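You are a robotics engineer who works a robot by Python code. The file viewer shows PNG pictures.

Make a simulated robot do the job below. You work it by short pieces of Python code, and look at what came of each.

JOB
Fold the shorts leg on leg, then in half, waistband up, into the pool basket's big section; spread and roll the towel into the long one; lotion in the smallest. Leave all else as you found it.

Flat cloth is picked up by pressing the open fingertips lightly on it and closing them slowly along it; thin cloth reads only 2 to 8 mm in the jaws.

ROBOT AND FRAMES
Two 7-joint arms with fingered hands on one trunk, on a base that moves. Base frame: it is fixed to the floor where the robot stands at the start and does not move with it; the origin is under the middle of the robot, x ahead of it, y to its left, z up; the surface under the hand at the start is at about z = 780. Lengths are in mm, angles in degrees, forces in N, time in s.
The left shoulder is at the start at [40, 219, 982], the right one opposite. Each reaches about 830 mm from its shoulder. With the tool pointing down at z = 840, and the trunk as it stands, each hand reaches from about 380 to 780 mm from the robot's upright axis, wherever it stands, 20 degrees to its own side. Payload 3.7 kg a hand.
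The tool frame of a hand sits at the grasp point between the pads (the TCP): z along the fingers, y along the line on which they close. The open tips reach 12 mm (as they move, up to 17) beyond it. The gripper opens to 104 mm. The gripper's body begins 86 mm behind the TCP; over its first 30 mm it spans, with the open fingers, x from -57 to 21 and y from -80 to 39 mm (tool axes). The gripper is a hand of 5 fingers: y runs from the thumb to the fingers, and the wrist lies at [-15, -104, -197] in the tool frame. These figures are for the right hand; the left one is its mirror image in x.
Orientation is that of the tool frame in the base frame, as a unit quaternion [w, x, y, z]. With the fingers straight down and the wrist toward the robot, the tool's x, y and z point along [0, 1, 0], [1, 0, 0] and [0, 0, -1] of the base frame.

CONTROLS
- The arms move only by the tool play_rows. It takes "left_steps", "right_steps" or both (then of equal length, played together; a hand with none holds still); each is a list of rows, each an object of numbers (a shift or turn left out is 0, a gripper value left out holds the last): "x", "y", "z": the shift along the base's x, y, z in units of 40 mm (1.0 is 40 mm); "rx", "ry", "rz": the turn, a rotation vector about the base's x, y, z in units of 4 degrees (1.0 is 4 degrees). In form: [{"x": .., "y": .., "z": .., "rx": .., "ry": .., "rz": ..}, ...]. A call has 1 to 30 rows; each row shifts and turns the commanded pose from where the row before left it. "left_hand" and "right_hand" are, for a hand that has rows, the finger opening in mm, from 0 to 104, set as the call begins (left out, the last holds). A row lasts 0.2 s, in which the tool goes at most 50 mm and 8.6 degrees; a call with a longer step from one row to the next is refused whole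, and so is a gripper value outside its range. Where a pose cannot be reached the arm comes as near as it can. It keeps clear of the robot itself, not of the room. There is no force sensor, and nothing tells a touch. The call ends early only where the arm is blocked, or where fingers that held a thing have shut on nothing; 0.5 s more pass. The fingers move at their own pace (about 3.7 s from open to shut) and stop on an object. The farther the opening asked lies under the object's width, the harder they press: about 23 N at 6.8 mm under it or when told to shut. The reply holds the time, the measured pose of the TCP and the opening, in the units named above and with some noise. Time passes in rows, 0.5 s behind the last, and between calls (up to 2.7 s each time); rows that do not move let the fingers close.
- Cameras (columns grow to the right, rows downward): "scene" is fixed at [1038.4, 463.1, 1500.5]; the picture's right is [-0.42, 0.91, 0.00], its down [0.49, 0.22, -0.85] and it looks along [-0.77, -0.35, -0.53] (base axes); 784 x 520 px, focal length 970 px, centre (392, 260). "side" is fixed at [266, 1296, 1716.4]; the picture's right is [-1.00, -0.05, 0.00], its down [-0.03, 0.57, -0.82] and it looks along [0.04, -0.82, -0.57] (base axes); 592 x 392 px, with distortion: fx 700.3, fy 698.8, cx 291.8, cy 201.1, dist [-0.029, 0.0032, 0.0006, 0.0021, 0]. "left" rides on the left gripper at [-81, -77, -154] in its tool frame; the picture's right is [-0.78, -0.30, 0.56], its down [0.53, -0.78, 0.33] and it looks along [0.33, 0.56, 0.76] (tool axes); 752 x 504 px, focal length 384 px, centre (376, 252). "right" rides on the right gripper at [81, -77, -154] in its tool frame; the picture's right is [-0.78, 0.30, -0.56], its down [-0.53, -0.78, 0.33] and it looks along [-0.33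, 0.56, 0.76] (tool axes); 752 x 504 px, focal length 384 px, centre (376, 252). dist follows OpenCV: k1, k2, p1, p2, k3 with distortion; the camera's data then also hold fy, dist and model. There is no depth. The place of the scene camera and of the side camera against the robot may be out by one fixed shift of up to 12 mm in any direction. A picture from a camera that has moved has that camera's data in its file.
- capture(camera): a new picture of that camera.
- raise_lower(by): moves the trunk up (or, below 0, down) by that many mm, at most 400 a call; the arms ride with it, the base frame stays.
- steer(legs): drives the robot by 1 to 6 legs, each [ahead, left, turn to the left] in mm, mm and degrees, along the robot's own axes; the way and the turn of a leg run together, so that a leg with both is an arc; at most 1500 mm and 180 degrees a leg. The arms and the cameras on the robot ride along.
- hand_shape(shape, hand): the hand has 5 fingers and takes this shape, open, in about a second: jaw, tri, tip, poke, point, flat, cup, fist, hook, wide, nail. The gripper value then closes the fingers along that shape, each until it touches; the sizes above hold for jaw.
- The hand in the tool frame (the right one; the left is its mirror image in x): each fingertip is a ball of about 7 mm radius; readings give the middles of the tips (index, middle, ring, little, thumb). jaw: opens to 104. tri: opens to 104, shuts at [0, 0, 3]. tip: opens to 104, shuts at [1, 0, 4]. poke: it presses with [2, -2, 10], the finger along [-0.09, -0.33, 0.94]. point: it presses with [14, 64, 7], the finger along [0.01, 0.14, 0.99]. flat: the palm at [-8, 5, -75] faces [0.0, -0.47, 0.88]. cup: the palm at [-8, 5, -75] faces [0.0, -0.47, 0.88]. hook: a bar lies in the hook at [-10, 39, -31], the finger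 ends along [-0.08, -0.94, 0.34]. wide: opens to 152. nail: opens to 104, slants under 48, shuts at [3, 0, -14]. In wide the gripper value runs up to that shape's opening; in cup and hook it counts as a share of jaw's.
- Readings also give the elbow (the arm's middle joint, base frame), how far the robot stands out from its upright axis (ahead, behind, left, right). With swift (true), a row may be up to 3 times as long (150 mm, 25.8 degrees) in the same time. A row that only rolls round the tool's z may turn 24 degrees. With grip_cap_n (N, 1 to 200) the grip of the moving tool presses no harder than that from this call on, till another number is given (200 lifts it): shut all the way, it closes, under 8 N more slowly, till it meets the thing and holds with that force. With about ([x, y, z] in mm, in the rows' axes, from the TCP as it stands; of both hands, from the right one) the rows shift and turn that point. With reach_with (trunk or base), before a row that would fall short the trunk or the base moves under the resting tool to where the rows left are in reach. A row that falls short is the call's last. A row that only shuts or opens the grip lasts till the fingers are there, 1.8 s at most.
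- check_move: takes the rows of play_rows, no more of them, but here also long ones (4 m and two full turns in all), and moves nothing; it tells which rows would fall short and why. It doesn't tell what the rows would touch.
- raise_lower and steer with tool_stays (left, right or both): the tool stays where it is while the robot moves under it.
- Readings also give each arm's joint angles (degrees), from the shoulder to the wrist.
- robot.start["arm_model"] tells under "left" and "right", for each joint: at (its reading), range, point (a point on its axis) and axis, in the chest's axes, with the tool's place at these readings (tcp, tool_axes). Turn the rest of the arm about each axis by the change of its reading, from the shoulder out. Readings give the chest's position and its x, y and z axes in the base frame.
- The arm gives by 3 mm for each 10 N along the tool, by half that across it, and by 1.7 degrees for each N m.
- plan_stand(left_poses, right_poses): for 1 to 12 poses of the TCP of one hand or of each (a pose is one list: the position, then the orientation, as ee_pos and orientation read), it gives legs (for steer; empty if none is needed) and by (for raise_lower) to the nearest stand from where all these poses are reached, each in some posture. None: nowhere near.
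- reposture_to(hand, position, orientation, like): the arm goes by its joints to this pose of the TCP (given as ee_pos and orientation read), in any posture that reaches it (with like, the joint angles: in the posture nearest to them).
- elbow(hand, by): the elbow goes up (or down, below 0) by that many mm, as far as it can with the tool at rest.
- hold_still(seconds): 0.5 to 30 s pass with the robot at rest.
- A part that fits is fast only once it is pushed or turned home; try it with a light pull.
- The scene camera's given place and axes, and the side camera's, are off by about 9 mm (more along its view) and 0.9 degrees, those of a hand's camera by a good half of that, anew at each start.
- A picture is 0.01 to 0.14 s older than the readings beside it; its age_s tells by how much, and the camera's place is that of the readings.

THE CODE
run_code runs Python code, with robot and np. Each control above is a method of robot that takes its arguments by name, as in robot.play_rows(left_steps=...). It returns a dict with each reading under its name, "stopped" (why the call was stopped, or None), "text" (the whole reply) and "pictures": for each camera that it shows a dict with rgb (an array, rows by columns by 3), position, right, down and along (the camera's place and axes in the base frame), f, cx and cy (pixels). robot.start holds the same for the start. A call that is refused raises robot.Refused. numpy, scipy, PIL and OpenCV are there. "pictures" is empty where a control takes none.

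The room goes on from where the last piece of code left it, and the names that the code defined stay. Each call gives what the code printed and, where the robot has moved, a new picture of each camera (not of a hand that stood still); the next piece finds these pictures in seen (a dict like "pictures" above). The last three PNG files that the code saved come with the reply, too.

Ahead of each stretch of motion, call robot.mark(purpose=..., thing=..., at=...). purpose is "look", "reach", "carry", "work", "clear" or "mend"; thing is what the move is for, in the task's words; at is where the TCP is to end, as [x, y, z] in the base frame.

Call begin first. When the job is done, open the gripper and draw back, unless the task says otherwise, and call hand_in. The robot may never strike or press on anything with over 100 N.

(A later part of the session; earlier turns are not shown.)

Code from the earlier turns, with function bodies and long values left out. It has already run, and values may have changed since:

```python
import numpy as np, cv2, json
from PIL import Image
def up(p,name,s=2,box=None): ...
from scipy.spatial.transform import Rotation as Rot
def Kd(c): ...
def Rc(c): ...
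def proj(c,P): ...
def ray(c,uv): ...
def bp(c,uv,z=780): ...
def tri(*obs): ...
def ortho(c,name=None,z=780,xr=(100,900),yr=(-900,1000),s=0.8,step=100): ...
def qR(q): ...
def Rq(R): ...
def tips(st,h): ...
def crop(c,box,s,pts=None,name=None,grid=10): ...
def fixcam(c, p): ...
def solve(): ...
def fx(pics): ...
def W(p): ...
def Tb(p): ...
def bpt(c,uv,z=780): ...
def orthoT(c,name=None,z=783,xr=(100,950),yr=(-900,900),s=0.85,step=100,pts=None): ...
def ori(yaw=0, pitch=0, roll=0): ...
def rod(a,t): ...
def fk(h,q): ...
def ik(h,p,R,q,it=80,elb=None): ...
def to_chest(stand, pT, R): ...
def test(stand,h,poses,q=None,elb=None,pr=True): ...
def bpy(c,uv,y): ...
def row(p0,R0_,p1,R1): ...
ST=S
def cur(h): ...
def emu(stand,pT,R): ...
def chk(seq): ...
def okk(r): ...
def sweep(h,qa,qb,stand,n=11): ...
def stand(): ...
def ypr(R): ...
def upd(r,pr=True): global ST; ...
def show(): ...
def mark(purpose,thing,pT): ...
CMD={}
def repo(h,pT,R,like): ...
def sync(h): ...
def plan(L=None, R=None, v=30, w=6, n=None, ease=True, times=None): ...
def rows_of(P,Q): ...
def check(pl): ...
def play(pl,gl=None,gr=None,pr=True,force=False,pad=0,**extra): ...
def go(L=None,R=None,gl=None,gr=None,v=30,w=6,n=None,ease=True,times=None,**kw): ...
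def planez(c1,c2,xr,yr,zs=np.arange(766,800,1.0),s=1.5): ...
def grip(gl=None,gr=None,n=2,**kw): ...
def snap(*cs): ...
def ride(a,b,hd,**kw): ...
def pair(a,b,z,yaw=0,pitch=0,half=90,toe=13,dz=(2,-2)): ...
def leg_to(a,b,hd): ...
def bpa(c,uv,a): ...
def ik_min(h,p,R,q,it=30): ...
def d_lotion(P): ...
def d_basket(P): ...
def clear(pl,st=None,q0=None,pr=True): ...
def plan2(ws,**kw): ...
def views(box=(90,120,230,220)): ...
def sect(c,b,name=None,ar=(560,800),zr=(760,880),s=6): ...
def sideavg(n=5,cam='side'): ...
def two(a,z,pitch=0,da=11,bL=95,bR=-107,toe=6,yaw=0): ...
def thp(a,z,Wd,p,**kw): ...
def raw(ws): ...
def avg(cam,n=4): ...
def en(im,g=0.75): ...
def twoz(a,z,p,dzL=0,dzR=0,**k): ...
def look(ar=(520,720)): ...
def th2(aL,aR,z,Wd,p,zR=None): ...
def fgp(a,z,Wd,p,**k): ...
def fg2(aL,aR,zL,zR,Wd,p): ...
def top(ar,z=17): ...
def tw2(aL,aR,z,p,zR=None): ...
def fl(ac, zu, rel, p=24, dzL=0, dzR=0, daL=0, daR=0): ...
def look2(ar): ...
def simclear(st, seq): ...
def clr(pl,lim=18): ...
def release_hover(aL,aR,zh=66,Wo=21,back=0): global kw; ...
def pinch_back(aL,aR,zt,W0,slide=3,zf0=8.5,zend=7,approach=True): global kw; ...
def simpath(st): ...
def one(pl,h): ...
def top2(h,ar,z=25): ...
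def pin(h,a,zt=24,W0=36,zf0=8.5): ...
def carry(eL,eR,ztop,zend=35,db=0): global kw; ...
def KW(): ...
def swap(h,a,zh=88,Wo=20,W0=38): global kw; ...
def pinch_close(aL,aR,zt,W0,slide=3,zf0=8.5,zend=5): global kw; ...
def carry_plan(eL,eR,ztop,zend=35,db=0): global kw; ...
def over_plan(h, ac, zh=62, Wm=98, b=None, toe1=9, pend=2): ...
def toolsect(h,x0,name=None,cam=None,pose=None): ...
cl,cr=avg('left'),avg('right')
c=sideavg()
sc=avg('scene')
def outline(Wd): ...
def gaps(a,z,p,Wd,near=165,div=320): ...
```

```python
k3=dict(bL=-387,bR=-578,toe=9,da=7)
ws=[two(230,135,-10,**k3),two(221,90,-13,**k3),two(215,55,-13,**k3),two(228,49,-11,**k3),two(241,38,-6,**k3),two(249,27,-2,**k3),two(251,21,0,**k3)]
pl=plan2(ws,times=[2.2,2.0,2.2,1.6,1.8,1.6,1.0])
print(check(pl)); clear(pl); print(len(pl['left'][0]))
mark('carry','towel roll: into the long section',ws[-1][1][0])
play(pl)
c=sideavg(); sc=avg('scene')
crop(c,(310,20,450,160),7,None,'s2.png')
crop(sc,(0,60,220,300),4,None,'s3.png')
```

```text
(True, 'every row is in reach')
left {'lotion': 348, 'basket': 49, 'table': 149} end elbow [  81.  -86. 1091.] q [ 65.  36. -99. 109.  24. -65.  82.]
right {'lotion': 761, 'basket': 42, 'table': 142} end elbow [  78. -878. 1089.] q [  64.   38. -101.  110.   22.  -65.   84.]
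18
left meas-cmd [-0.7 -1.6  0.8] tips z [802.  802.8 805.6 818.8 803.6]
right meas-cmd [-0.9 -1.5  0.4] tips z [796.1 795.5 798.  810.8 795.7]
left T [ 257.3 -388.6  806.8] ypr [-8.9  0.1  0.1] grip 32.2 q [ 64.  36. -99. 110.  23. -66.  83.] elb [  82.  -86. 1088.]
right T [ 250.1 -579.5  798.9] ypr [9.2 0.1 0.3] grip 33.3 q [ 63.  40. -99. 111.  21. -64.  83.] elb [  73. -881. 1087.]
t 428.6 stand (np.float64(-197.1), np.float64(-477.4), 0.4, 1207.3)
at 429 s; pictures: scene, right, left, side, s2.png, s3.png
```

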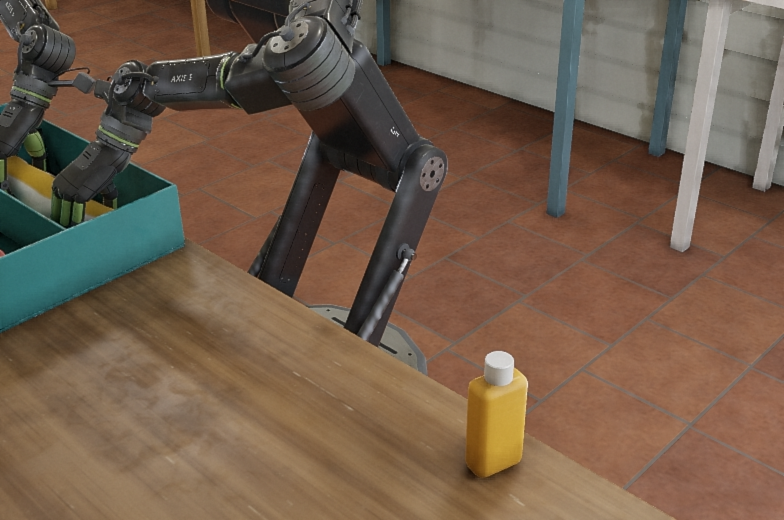

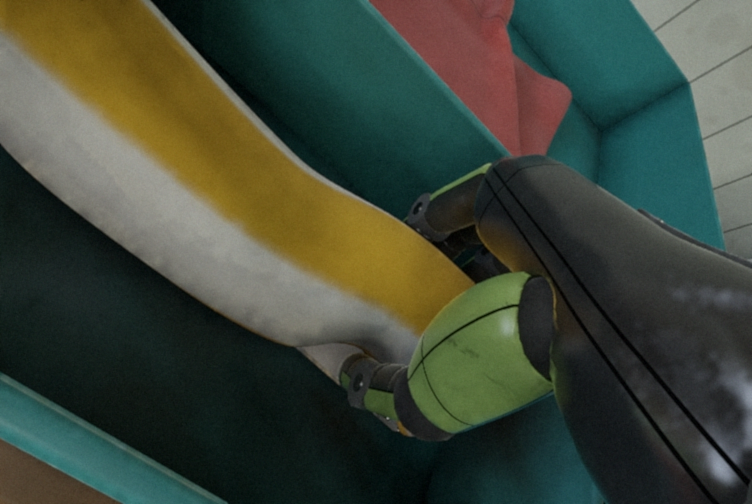

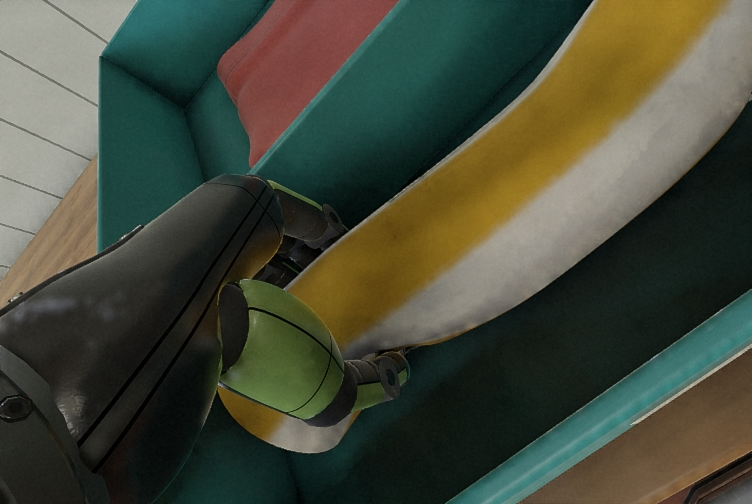

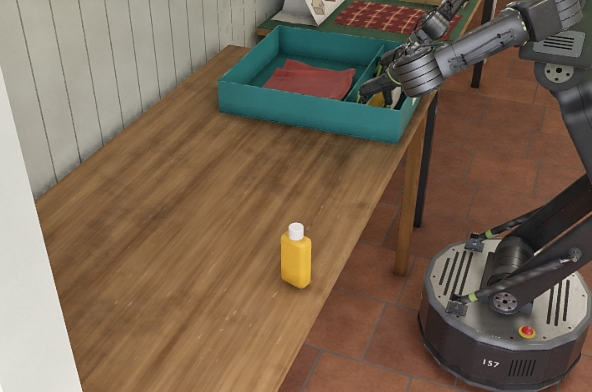

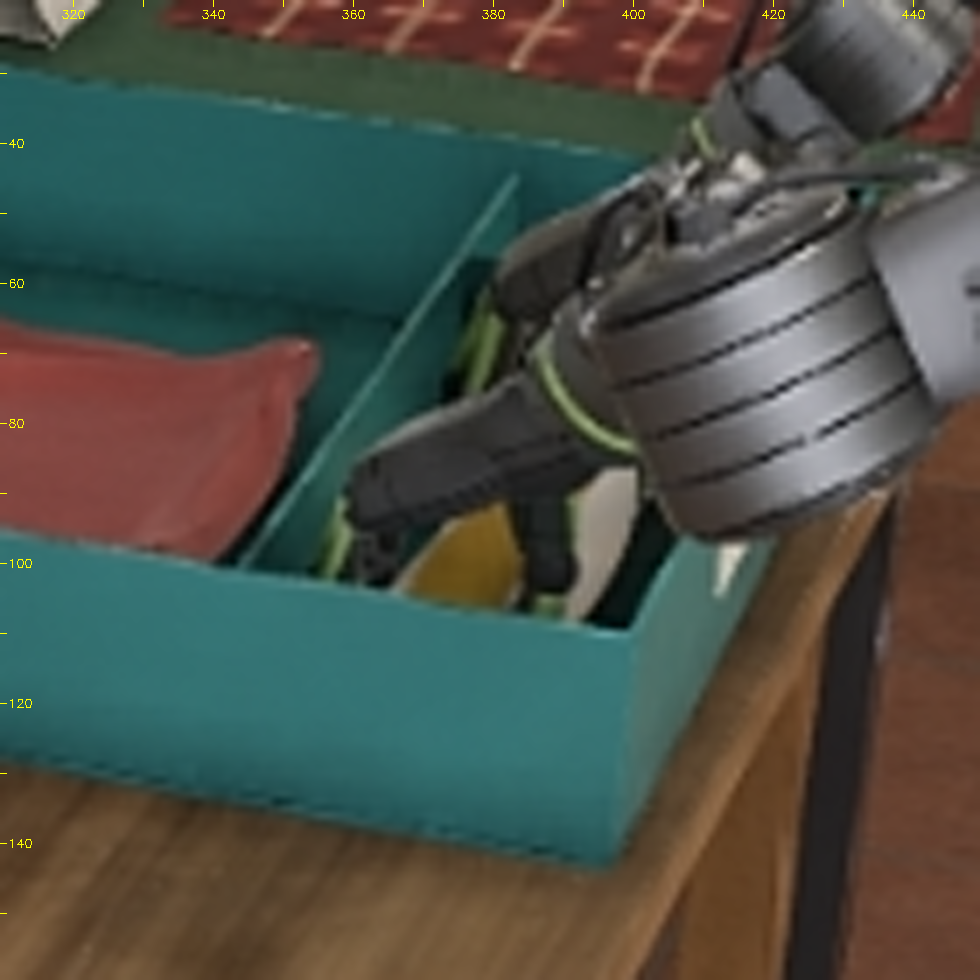

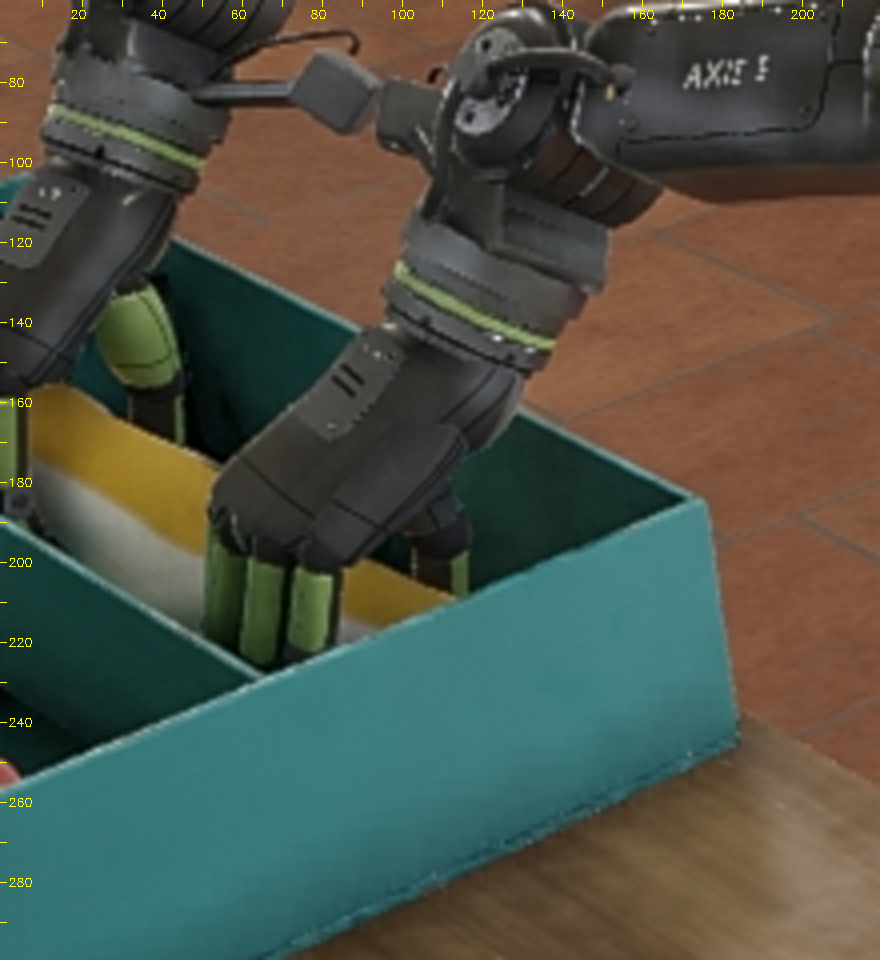

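```python
cl,cr=avg('left'),avg('right')
ims=[np.hstack([orthoT(cl,None,z,(140,360),(-700,-280),2.2,20) for z in (867,789)]),np.hstack([orthoT(cr,None,z,(140,360),(-700,-280),2.2,20) for z in (859.5,781.5)])]
im=np.vstack(ims); im=(255*(im/255.)**0.65).astype(np.uint8)
Image.fromarray(im).save('s1.png')
```

```text
at 429 s; pictures: s1.png
```

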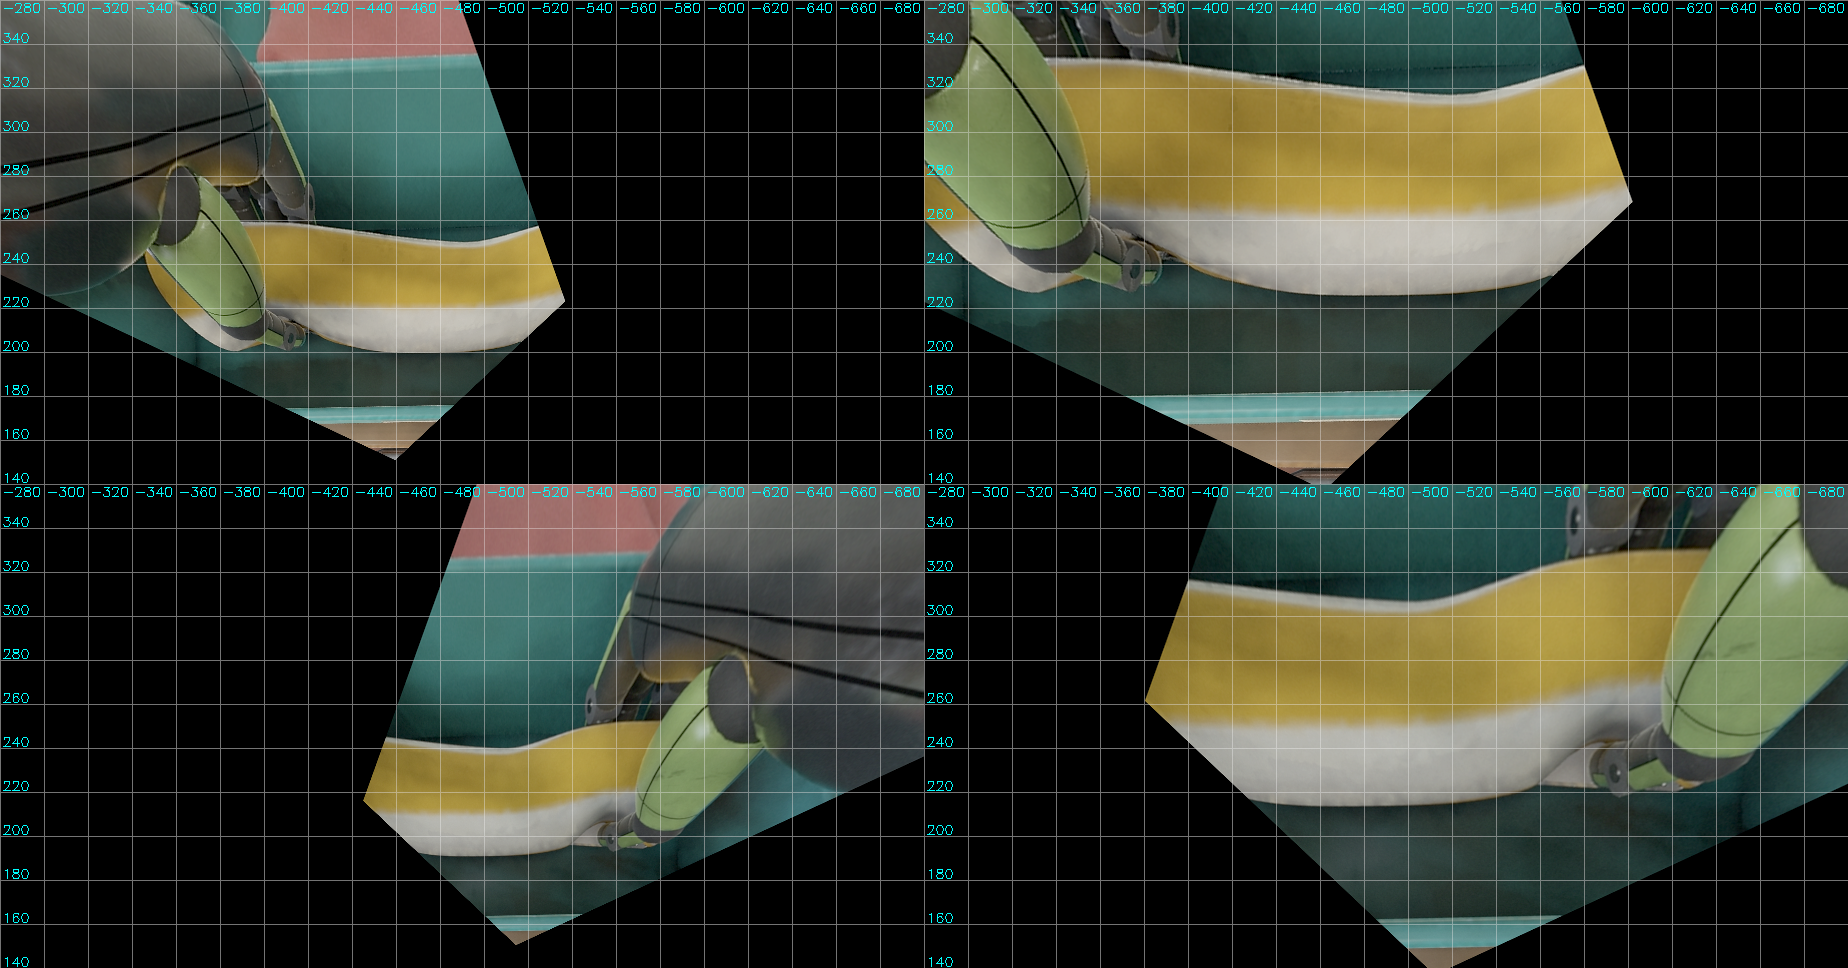

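```python
for a_,z_,p_,w_ in [(251,21,0,33),(252,24,5,50),(253,27,9,66),(253,29,11,76),(253,50,11,76),(252,80,9,76)]:
    print(a_,z_,p_,w_,gaps(a_,z_,p_,w_))
c=sideavg(); sc=avg('scene')
crop(sc,(450,340,545,490),7,None,'s1.png'); crop(c,(265,212,330,298),11,None,'s2.png')
S1=(-190,-120,25); S2=(-190,-470,-35)
def loc2T(st,l): return np.array([*(Rot.from_euler('z',st[2],degrees=True).apply([l[0],l[1],0])[:2]+st[:2]),l[2]])
pts=[loc2T(np.array(S2),l) for l in [(400,-260,980),(200,-450,1150),(0,-480,1150),(400,-260,0),(200,-450,0),(0,-480,0)]]
print(np.round(pts))
im=c['rgb'].astype(np.uint8).copy()
for p in pts:
    u=proj(c,W(p)[None])[0]; cv2.circle(im,(int(u[0]),int(u[1])),3,(0,255,0),1)
Image.fromarray(im).resize((1184,784)).save('s3.png')
```

```text
251 21 0 33 [31, 15]
252 24 5 50 [21, 13]
253 27 9 66 [14, 10]
253 29 11 76 [9, 9]
253 50 11 76 [15, 9]
252 80 9 76 [24, 14]
[[ -11. -912.  980.]
 [-284. -953. 1150.]
 [-465. -863. 1150.]
 [ -11. -912.    0.]
 [-284. -953.    0.]
 [-465. -863.    0.]]
at 429 s; pictures: s1.png, s2.png, s3.png
```

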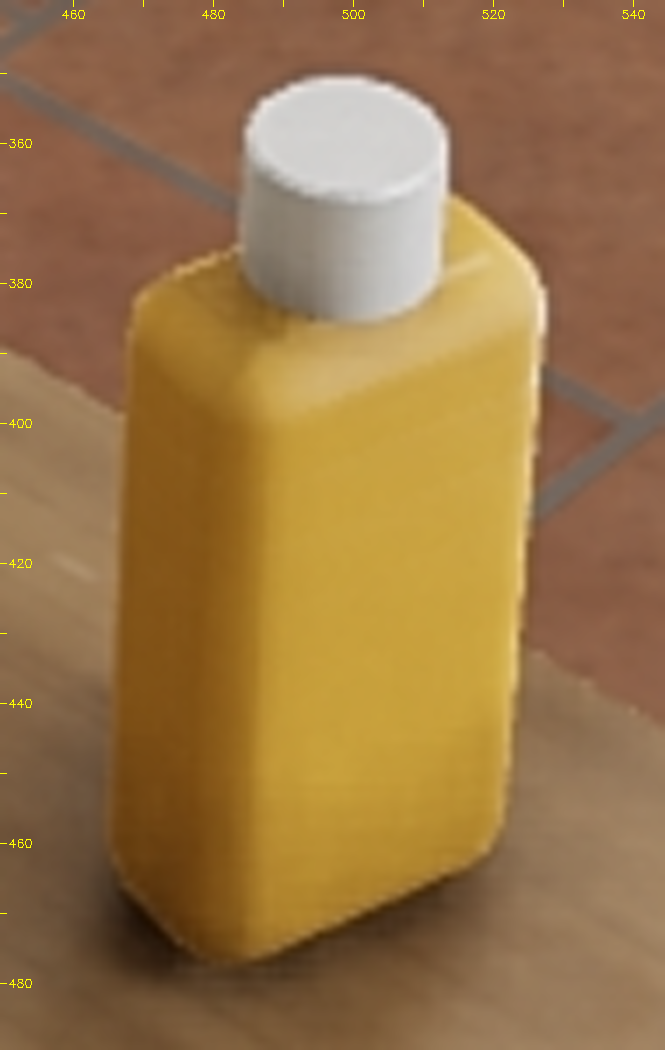

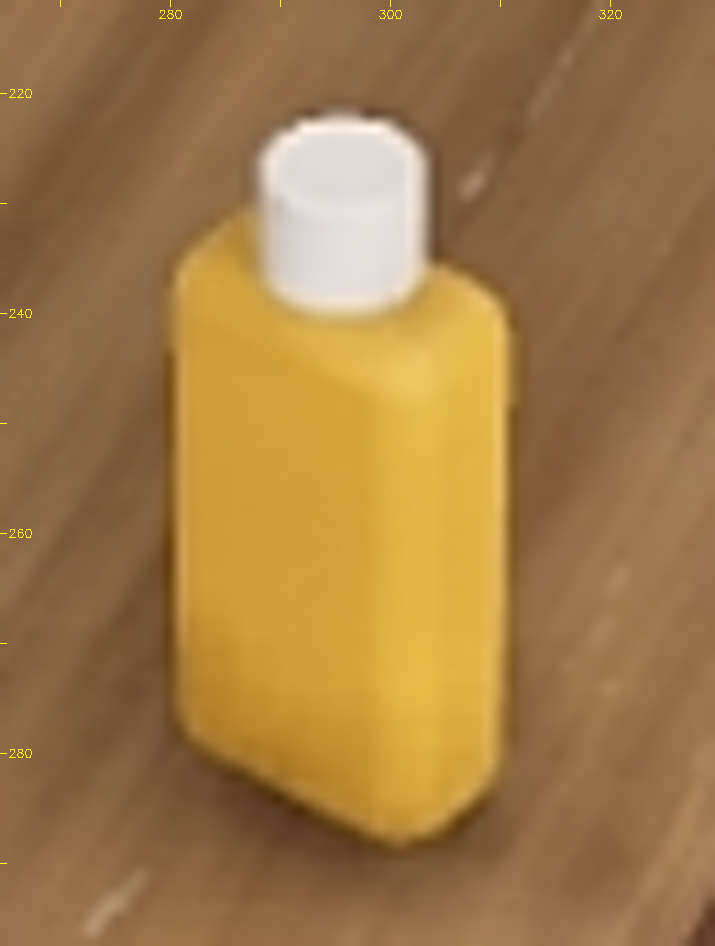

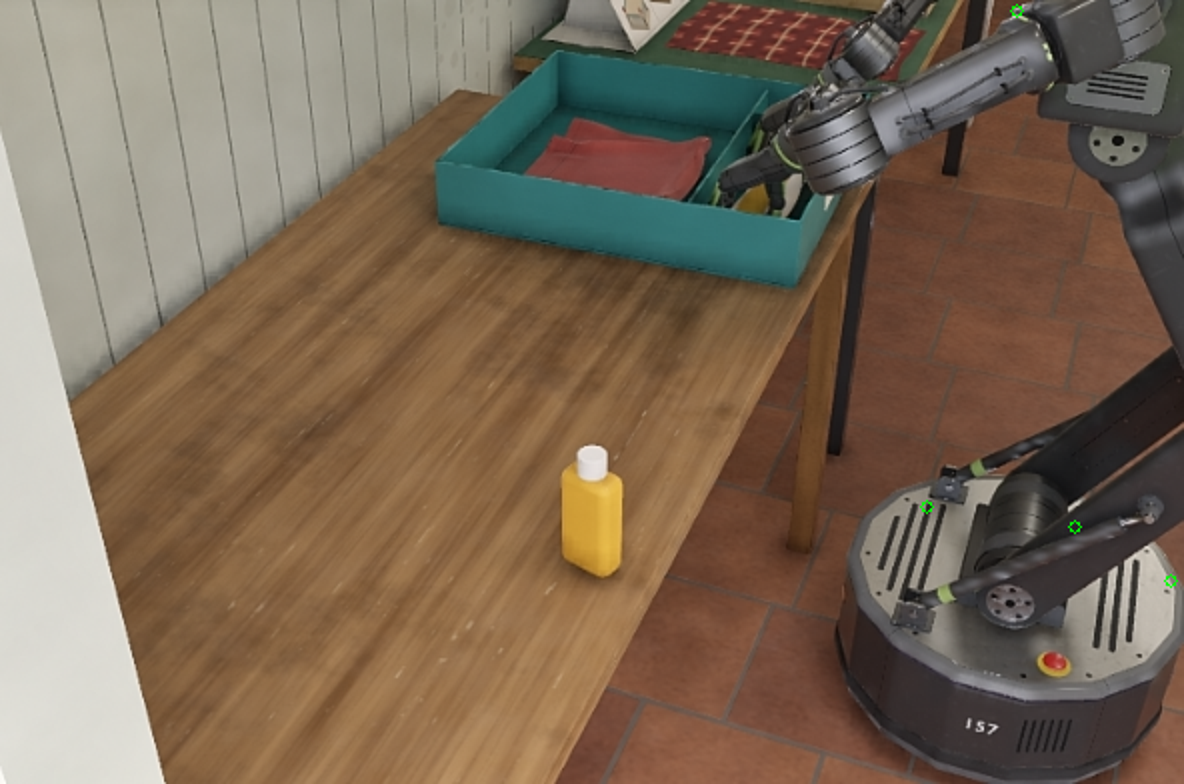

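```python
ws=[]
for k in range(1,9):
    u=k/8; ws.append(two(251+1*u,21+7*u,9*min(1,u*1.3),**k3))
mark('clear','towel roll: let go',two(250,160,2,**k3)[1][0])
play(raw(ws),gl=76,gr=76,pr=False)
pl=plan2([two(252,60,9,**k3),two(251,100,7,**k3),two(250,160,2,**k3)],v=24); play(pl)
c=sideavg(); sc=avg('scene')
crop(c,(310,20,450,160),7,None,'s2.png')
crop(sc,(0,60,220,300),4,None,'s3.png')
cl,cr=avg('left'),avg('right')
im=np.vstack([orthoT(cl,None,785+30,(140,360),(-780,-260),2.6,20),orthoT(cr,None,777.5+30,(140,360),(-780,-260),2.6,20)]); Image.fromarray((255*(im/255.)**0.7).astype(np.uint8)).save('s1.png')
```

```text
left meas-cmd [-0.3 -1.3 -0.3] tips z [941.6 943.2 945.7 961.6 939.9]
right meas-cmd [-0.6 -0.8  0.6] tips z [935.6 935.6 939.8 953.7 933.3]
left T [ 256.7 -388.3  944.7] ypr [-9.   2.3  0.3] grip 78.1 q [ 78.  40. -90. 123.  39. -79.  79.] elb [  93.  -69. 1153.]
right T [ 249.4 -578.8  938.1] ypr [ 9.2  2.1 -0.4] grip 75.8 q [ 77.  43. -91. 126.  38. -78.  79.] elb [  84. -898. 1150.]
t 432.5 stand (np.float64(-197.1), np.float64(-477.4), 0.4, 1206.9)
at 432 s; pictures: scene, right, left, side, s2.png, s3.png, s1.png
```

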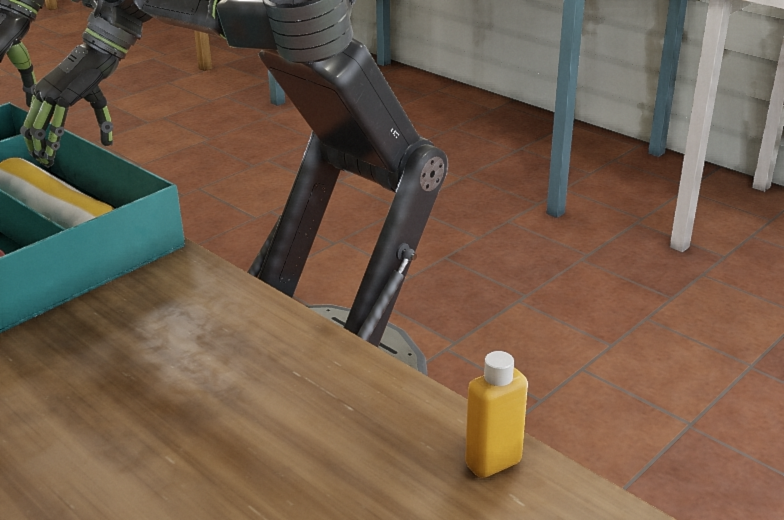

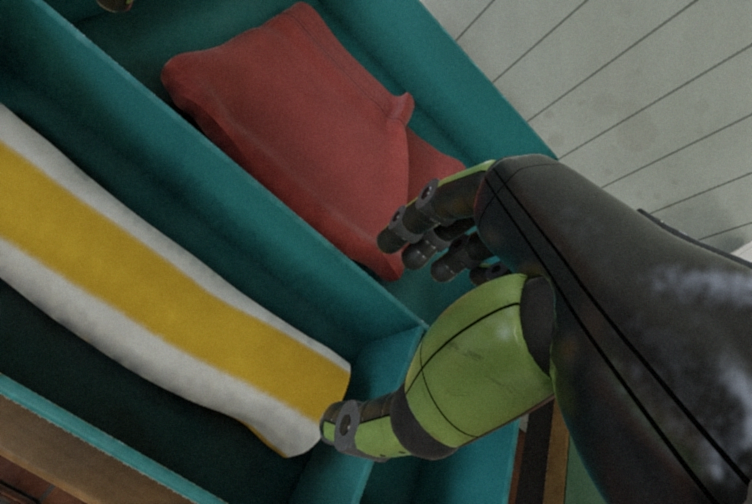

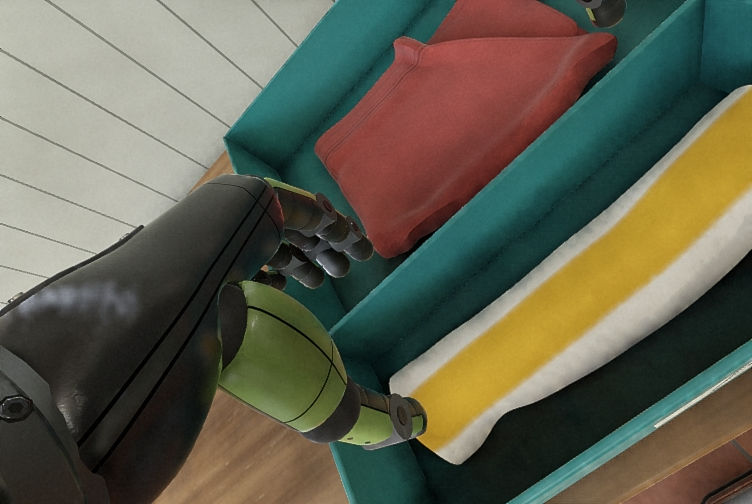

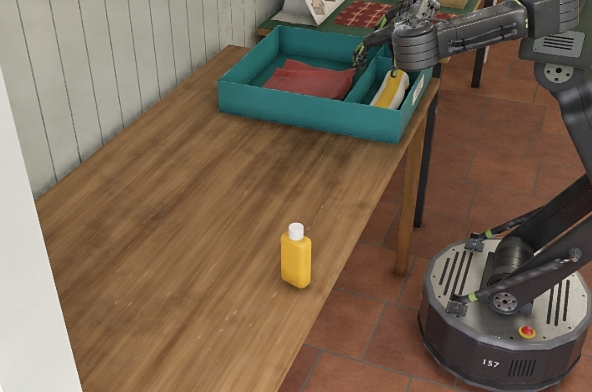

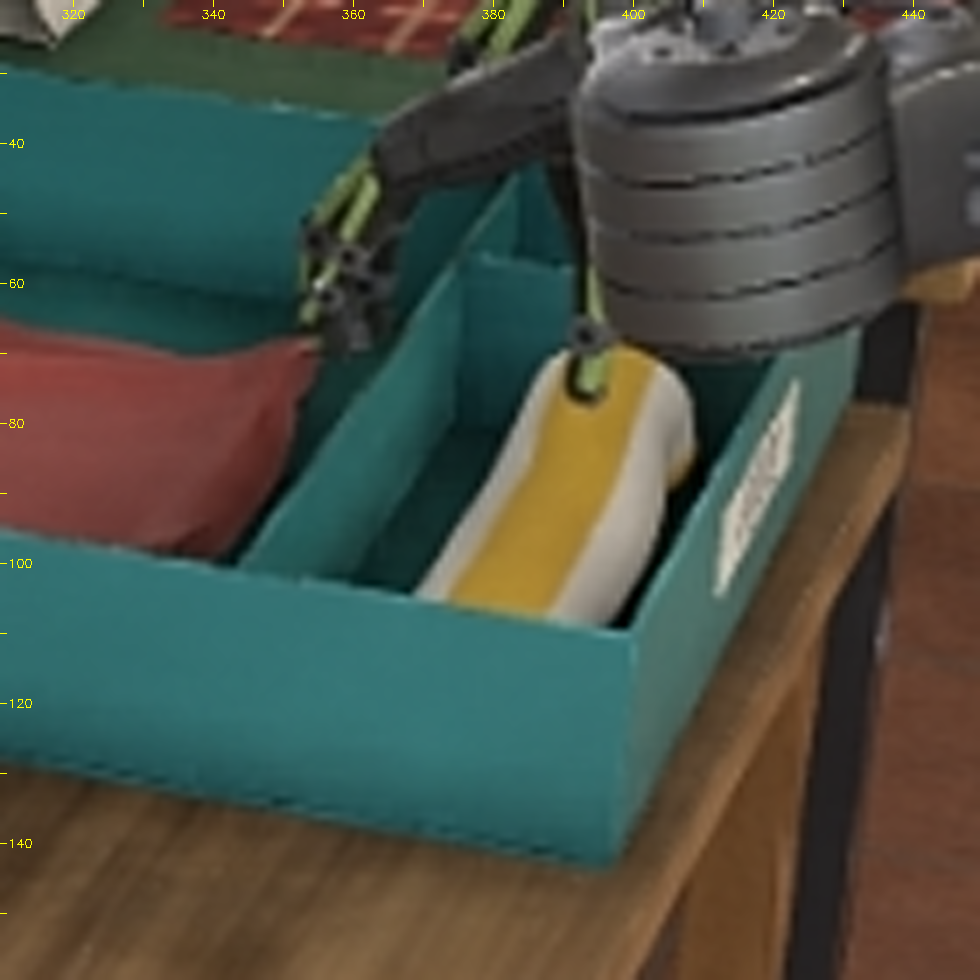

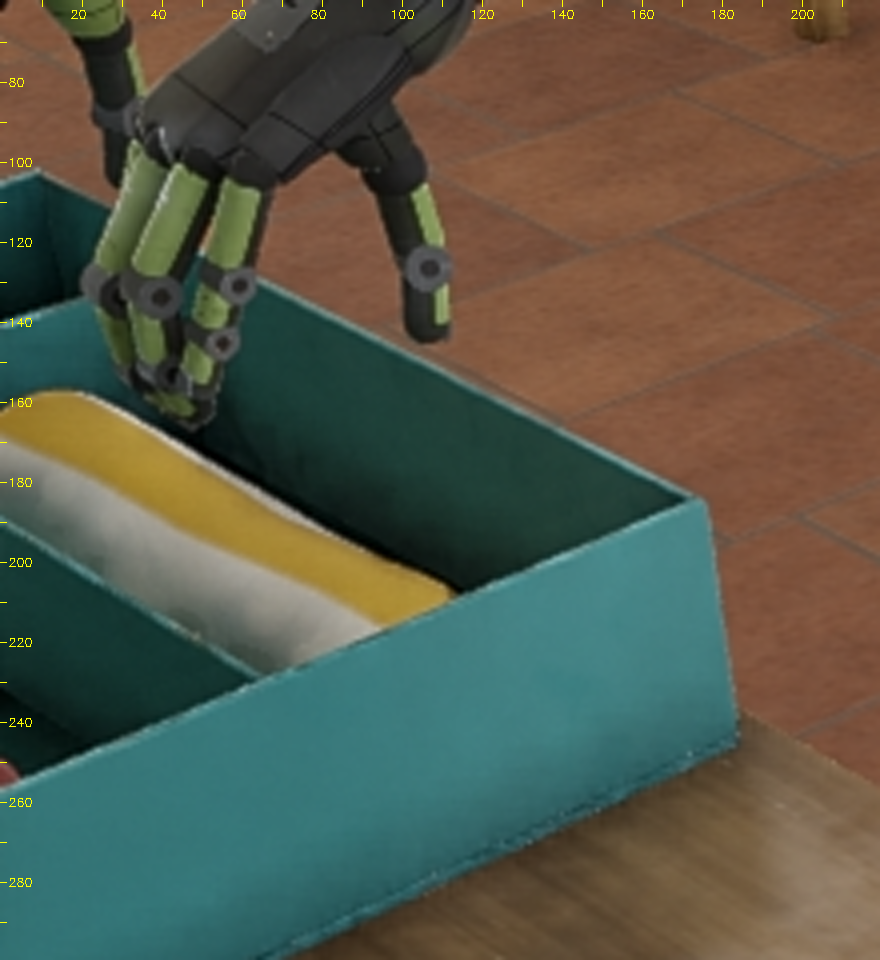

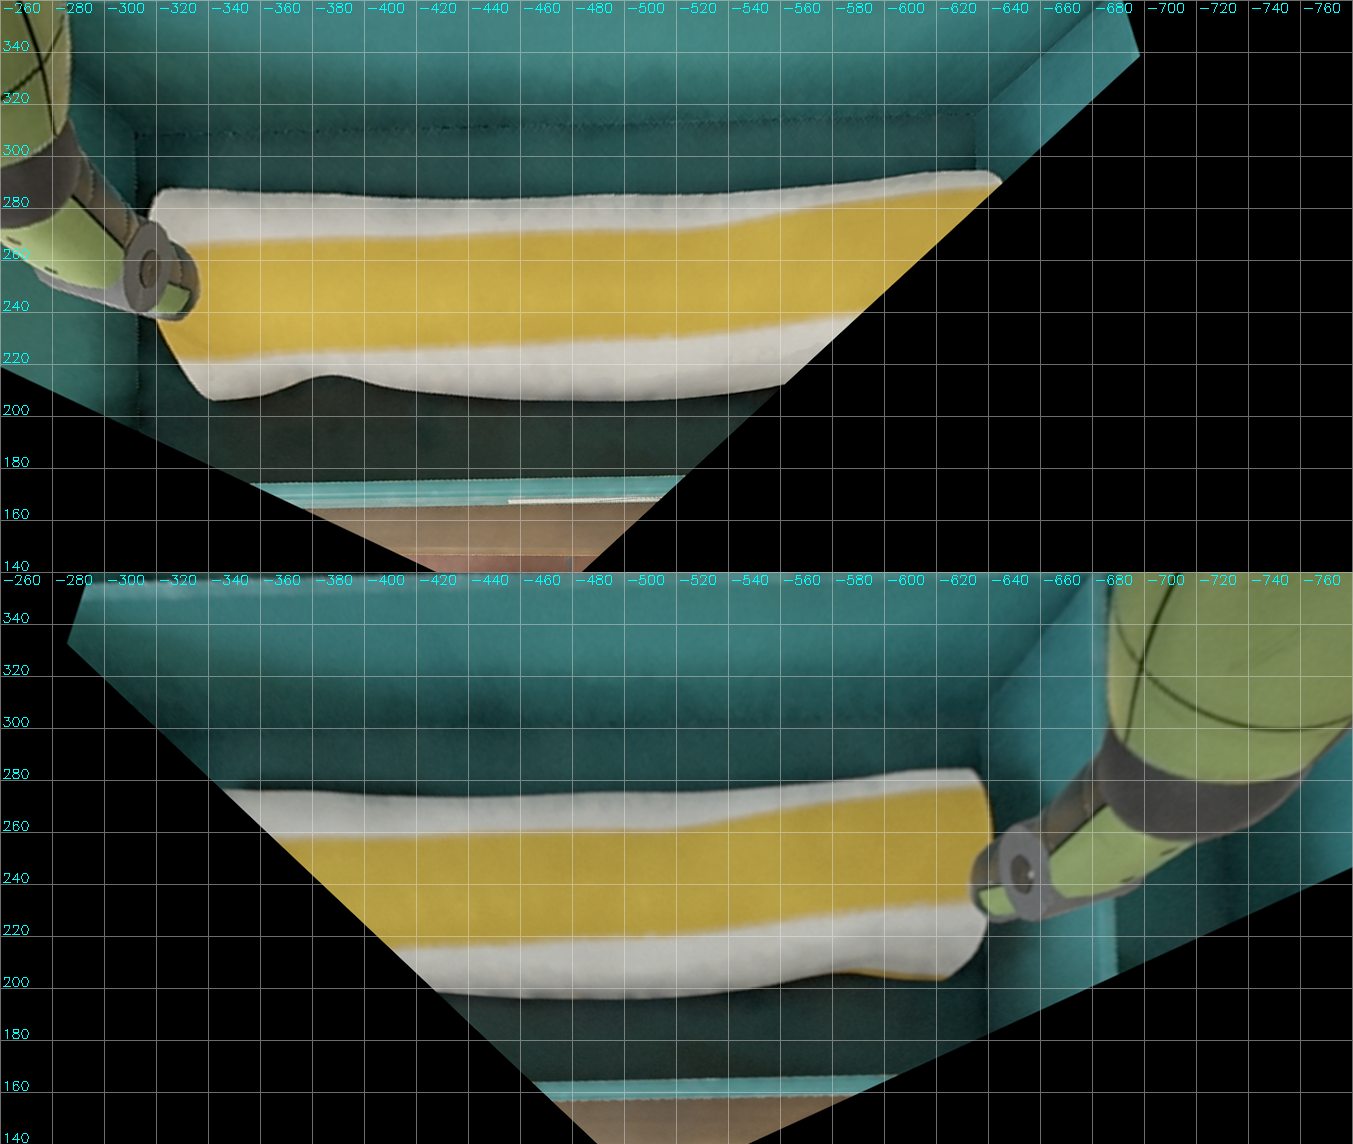

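```python
p_,e_=tri((c,(295.5,226.5)),(sc,(499,359))); print('cap',Tb(p_).round(1),e_)
A,B=bpt(sc,(488,476),782),bpt(sc,(516,463.5),782); print(np.round(A),np.round(B),np.degrees(np.arctan2(A[1]-B[1],A[0]-B[0])))
A,B=bpt(c,(283,279.3),772),bpt(c,(298,287.3),772); print(np.round(A),np.round(B),np.degrees(np.arctan2(A[1]-B[1],A[0]-B[0])))
A,B=bpt(sc,(489,399),888),bpt(sc,(522,386),888); print(np.round(A),np.round(B),np.degrees(np.arctan2(A[1]-B[1],A[0]-B[0])))
st=stand()
S1=(-190,-120,25,st[3]); S2=(-190,-470,-35,st[3])
def at(stf,stn,pT,yaw,pitch=0):
    # pose wanted at future stand stf, expressed in table axes at present stand stn
    d=Rot.from_euler('z',stn[2]-stf[2],degrees=True)
    return np.array([*(d.apply([pT[0]-stf[0],pT[1]-stf[1],0])[:2]+np.array(stn[:2])),pT[2]]),ori(yaw+stn[2]-stf[2],pitch)
Lpre=at(S1,st,(215,312,980),73)
Rpark=(loc2T(np.array(st[:3]),(385,-255,990)),ori(st[2]+5,12))
pl=plan(L=[(CMD['left'][0]+[6,10,22],ori(-3,1)),Lpre],R=[(CMD['right'][0]+[-4,-10,22],ori(8,3)),Rpark],v=36,w=7.5)
print(Lpre[0],Rpark[0],check(pl),len(pl['left'][0])); q=clear(pl)
print(chk([(S1,(np.array([215,312,980]),ori(73)),None),(S1,(np.array([215,312,881]),ori(73)),None),(S1,(np.array([215,312,1010]),ori(73)),None),(S2,(np.array([250,-703,1010]),ori(0)),None),(S2,(np.array([250,-703,885]),ori(0)),None)])['text'][:300])
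```

```text
cap [211.6 314.2 920.2] [0.2, 0.2]
[229. 322. 782.] [195. 331. 782.] -15.157272870731694
[242. 305. 772.] [205. 316. 772.] -16.92751306414702
[234. 322. 888.] [196. 333. 888.] -15.826154076172568
[ 350.97392642 -253.20372176  980.        ] [ 189.6708392  -729.70600062  990.        ] (False, 'right hand would fall short: row 9, 10 (row 9: joint 4 at its end (1 is at the shoulder); short by 10.0 mm and 1.0 degrees; the last pose is in reach with the trunk moved by -150.0 mm; with reach_with the robot looks for a place from which the rows are in reach)') 12
left {'lotion': 360, 'basket': 185, 'table': 285} end elbow [ 102.  -81. 1171.] q [  81.   37.  -84.   97.   47. -102.  103.]
right {'lotion': 779, 'basket': 178, 'table': 277} end elbow [  -98. -1010.  1194.] q [ 77.  83. -89. 144.  32. -63.  72.]
every row is in reach
left fingertips at the last pose, as now bent (base frame): [[194.0, -482.0, 879.0], [189.0, -465.0, 880.0], [184.0, -449.0, 883.0], [182.0, -434.0, 898.0], [105.0, -501.0, 882.0]]
at 432 s; pictures: scene, side
```

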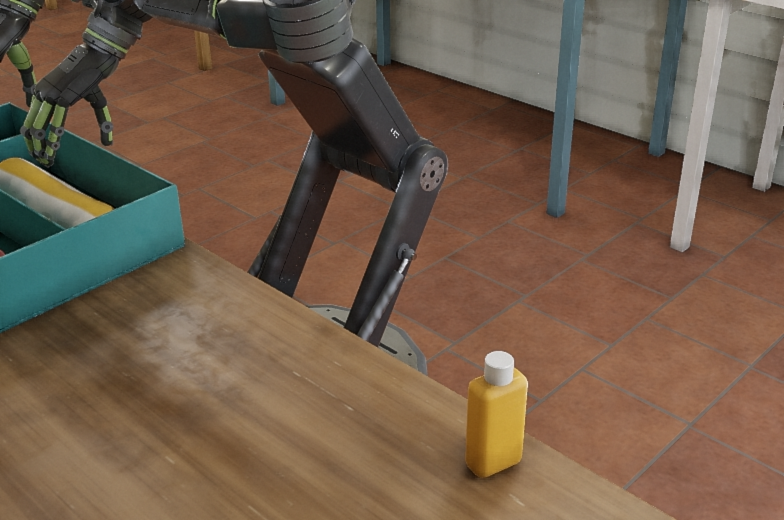

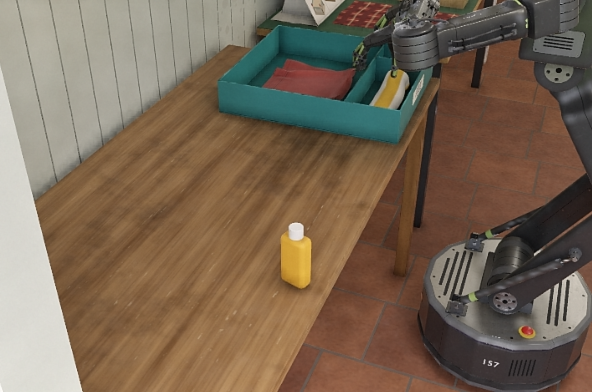

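```python
S1=(-190,-110,32,st[3])
Lpre=at(S1,st,(215,310,980),74)
Rpark=(loc2T(np.array(st[:3]),(455,-265,975)),ori(st[2]+0,14))
pl=plan(L=[(CMD['left'][0]+[8,8,20],ori(-3,1)),Lpre],R=[(CMD['right'][0]+[2,-14,18],ori(8,4)),Rpark],v=36,w=7.5)
print(Lpre[0],Rpark[0],check(pl),len(pl['left'][0])); clr(pl)
print(chk([(S1,(np.array([215,312,980]),ori(74)),None),(S1,(np.array([215,312,881]),ori(74)),None),(S1,(np.array([215,312,1010]),ori(74)),None),(S2,(np.array([250,-703,1010]),ori(0)),None),(S2,(np.array([250,-703,885]),ori(0)),None)])['text'][:40])
mark('reach','lotion',np.array([215,312,881]))
play(pl,gl=70)
r=ride(*S1[:3]); print(r.get('stopped'))
cl=avg('left')
im=np.hstack([orthoT(cl,None,z,(150,290),(240,380),6,10) for z in (925,897)]); Image.fromarray(im).save('s1.png')
```

```text
[ 367.92348884 -331.88897958  980.        ] [ 259.73894595 -739.2170687   975.        ] (True, 'every row is in reach') 11
clear [360, 185, 285, 779, 178, 277]
every row is in reach
left fingertips at
left meas-cmd [-0.3 -1.5  0.2] tips z [975.4 976.4 979.  993.1 977.3]
right meas-cmd [-0.6 -0.6  0.4] tips z [982.1 982.  986.2 999.9 961.3]
left T [ 367.7 -333.4  980.2] ypr [42.2  0.1 -0.1] grip 69.2 q [  82.   26.  -84.   91.   47. -102.  102.] elb [ 134. -136. 1170.]
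right T [ 259.1 -739.9  975.4] ypr [ 0.8 13.9  0.2] grip 75.8 q [ 77.  75. -91. 134.  29. -62.  75.] elb [ -55. -997. 1184.]
t 435.6 stand (np.float64(-197.1), np.float64(-477.4), 0.4, 1207.0)
left T [216.2 311.  979.9] ypr [73.8  0.2  0.1] grip 69.2 q [  82.   26.  -84.   91.   47. -102.  102.] elb [ -86.  357. 1170.]
right T [336.2 -93.6 975.3] ypr [32.2 13.9  0.2] grip 75.8 q [ 77.  75. -91. 134.  29. -61.  75.] elb [ 201. -477. 1184.]
t 438.6 stand (np.float64(-189.6), np.float64(-105.6), 31.6, 1207.4)
None
at 439 s; pictures: scene, right, left, side, s1.png
```

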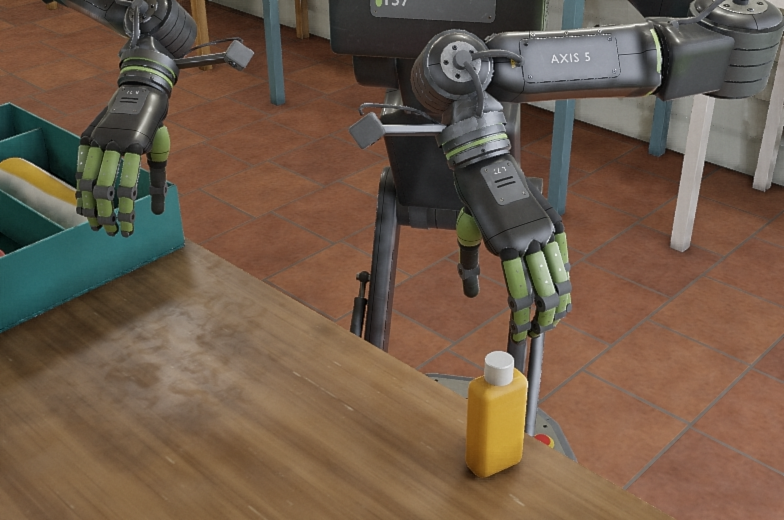

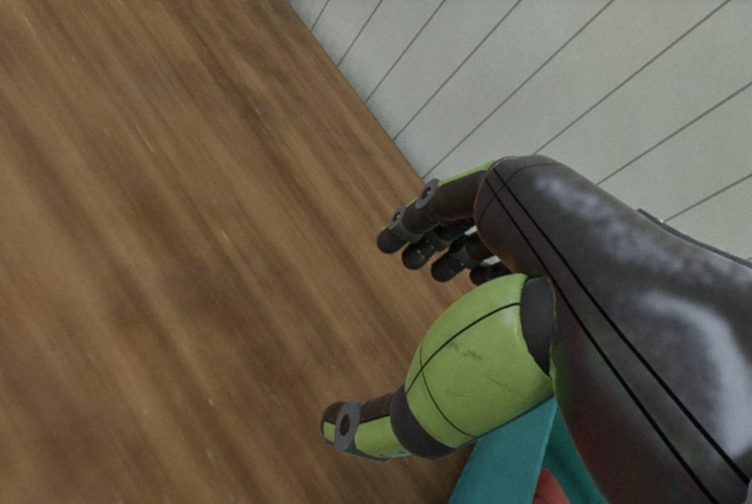

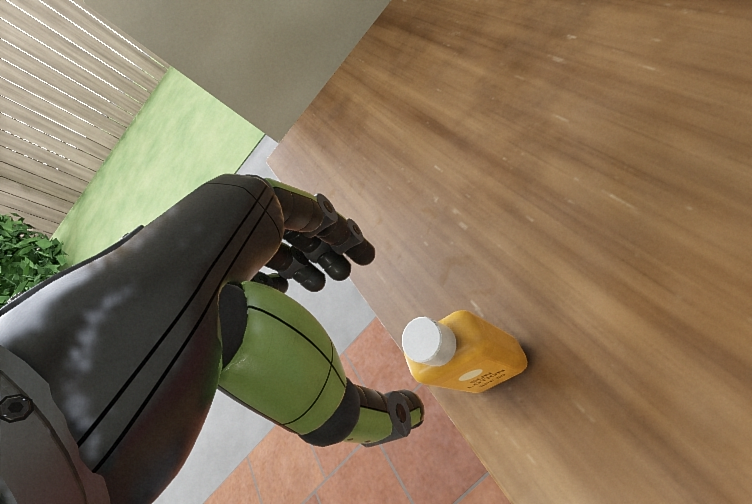

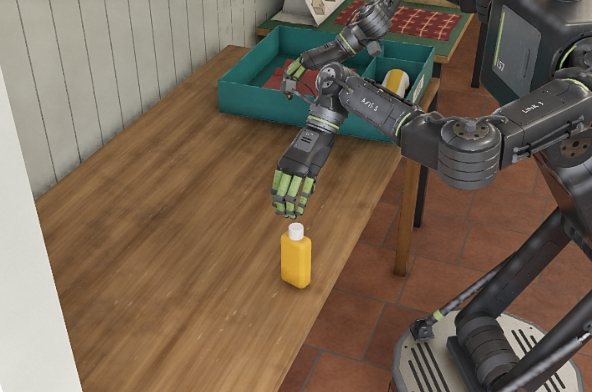

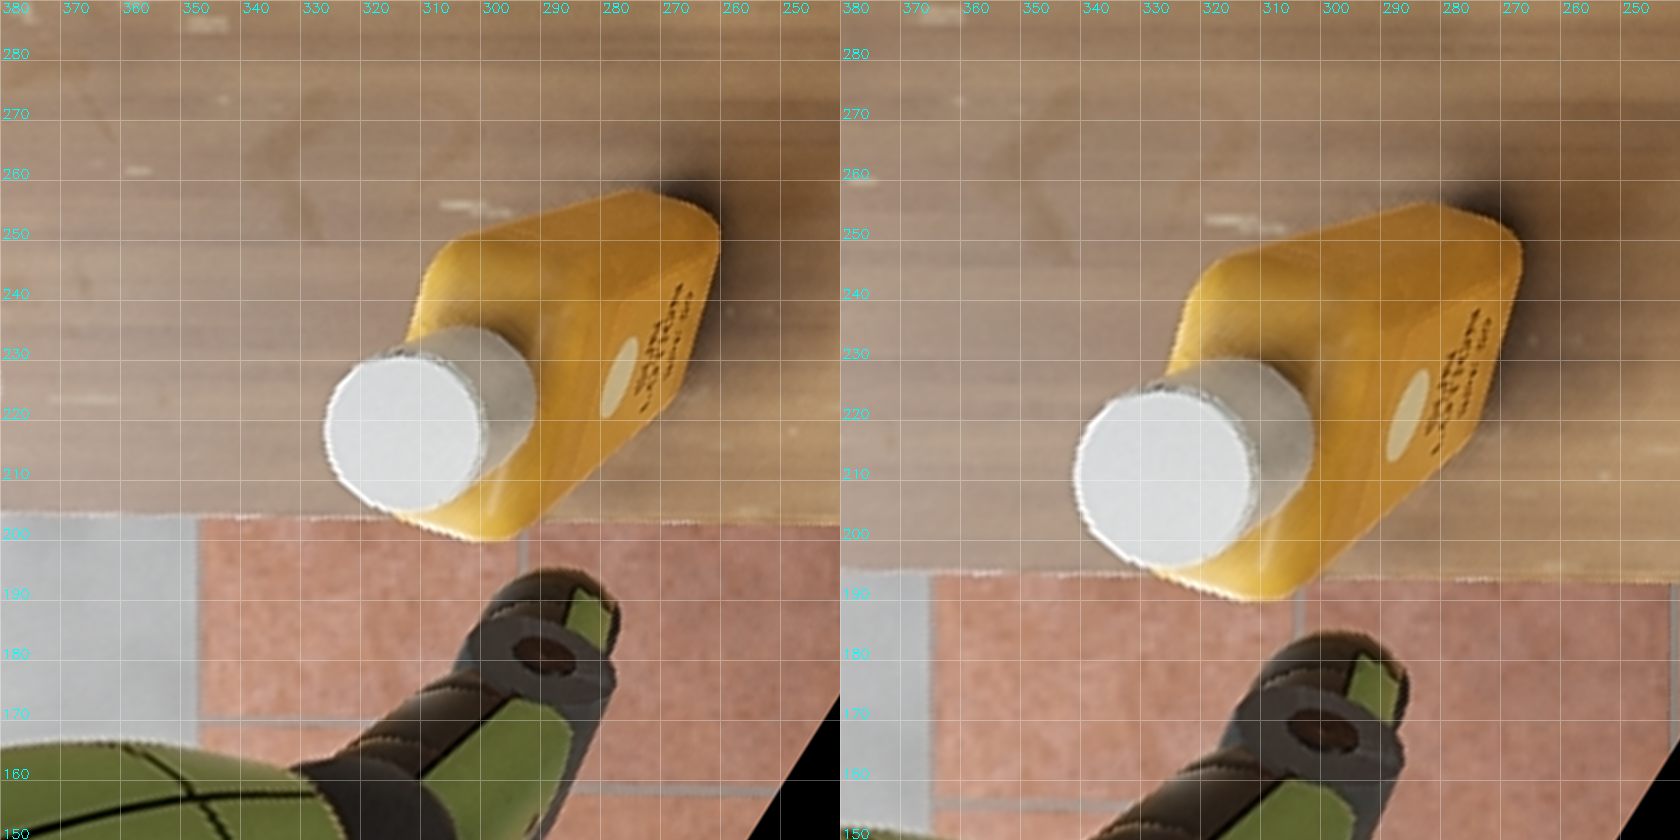

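```python
G=np.array([222,310.5,883.])
mark('reach','lotion',G)
pl=plan(L=[(G+[-0.5,0,55],ori(74.5)),(G,ori(74.5))],v=22)
play(pl,gl=58)
r=grip(gl=0,n=6,grip_cap_n=15)
print(ST['left_fingertips'])
sc=avg('scene'); crop(sc,(410,230,610,490),4,None,'s1.png')
```

```text
left meas-cmd [ 0.3 -0.1 -0.2] tips z [878.7 878.2 881.7 894.7 879.9]
left T [222.3 310.4 882.8] ypr [74.4 -0.1 -0. ] grip 57.4 q [ 74.  23. -89.  85.  40. -93. 106.] elb [ -83.  343. 1124.]
right T [336.3 -94.1 975.1] ypr [32.2 13.9  0.2] grip 75.8 q [ 77.  75. -91. 134.  29. -61.  75.] elb [ 201. -477. 1184.]
t 440.4 stand (np.float64(-189.6), np.float64(-105.6), 31.6, 1207.5)
left T [222.  310.4 883. ] ypr [74.4 -0.1 -0. ] grip 27.0 q [ 74.  24. -89.  85.  40. -93. 106.] elb [ -83.  343. 1124.]
right T [336.3 -94.1 975.2] ypr [32.2 13.9  0.2] grip 75.8 q [ 77.  75. -91. 134.  29. -61.  75.] elb [ 201. -477. 1184.]
t 443.2 stand (np.float64(-189.6), np.float64(-105.6), 31.6, 1207.5)
[[-4.7, 19.8, 4.6], [11.7, 18.6, 4.1], [27.0, 18.3, 0.2], [42.4, 15.8, -12.5], [-1.4, -24.5, 2.2]]
at 443 s; pictures: scene, left, side, s1.png
```

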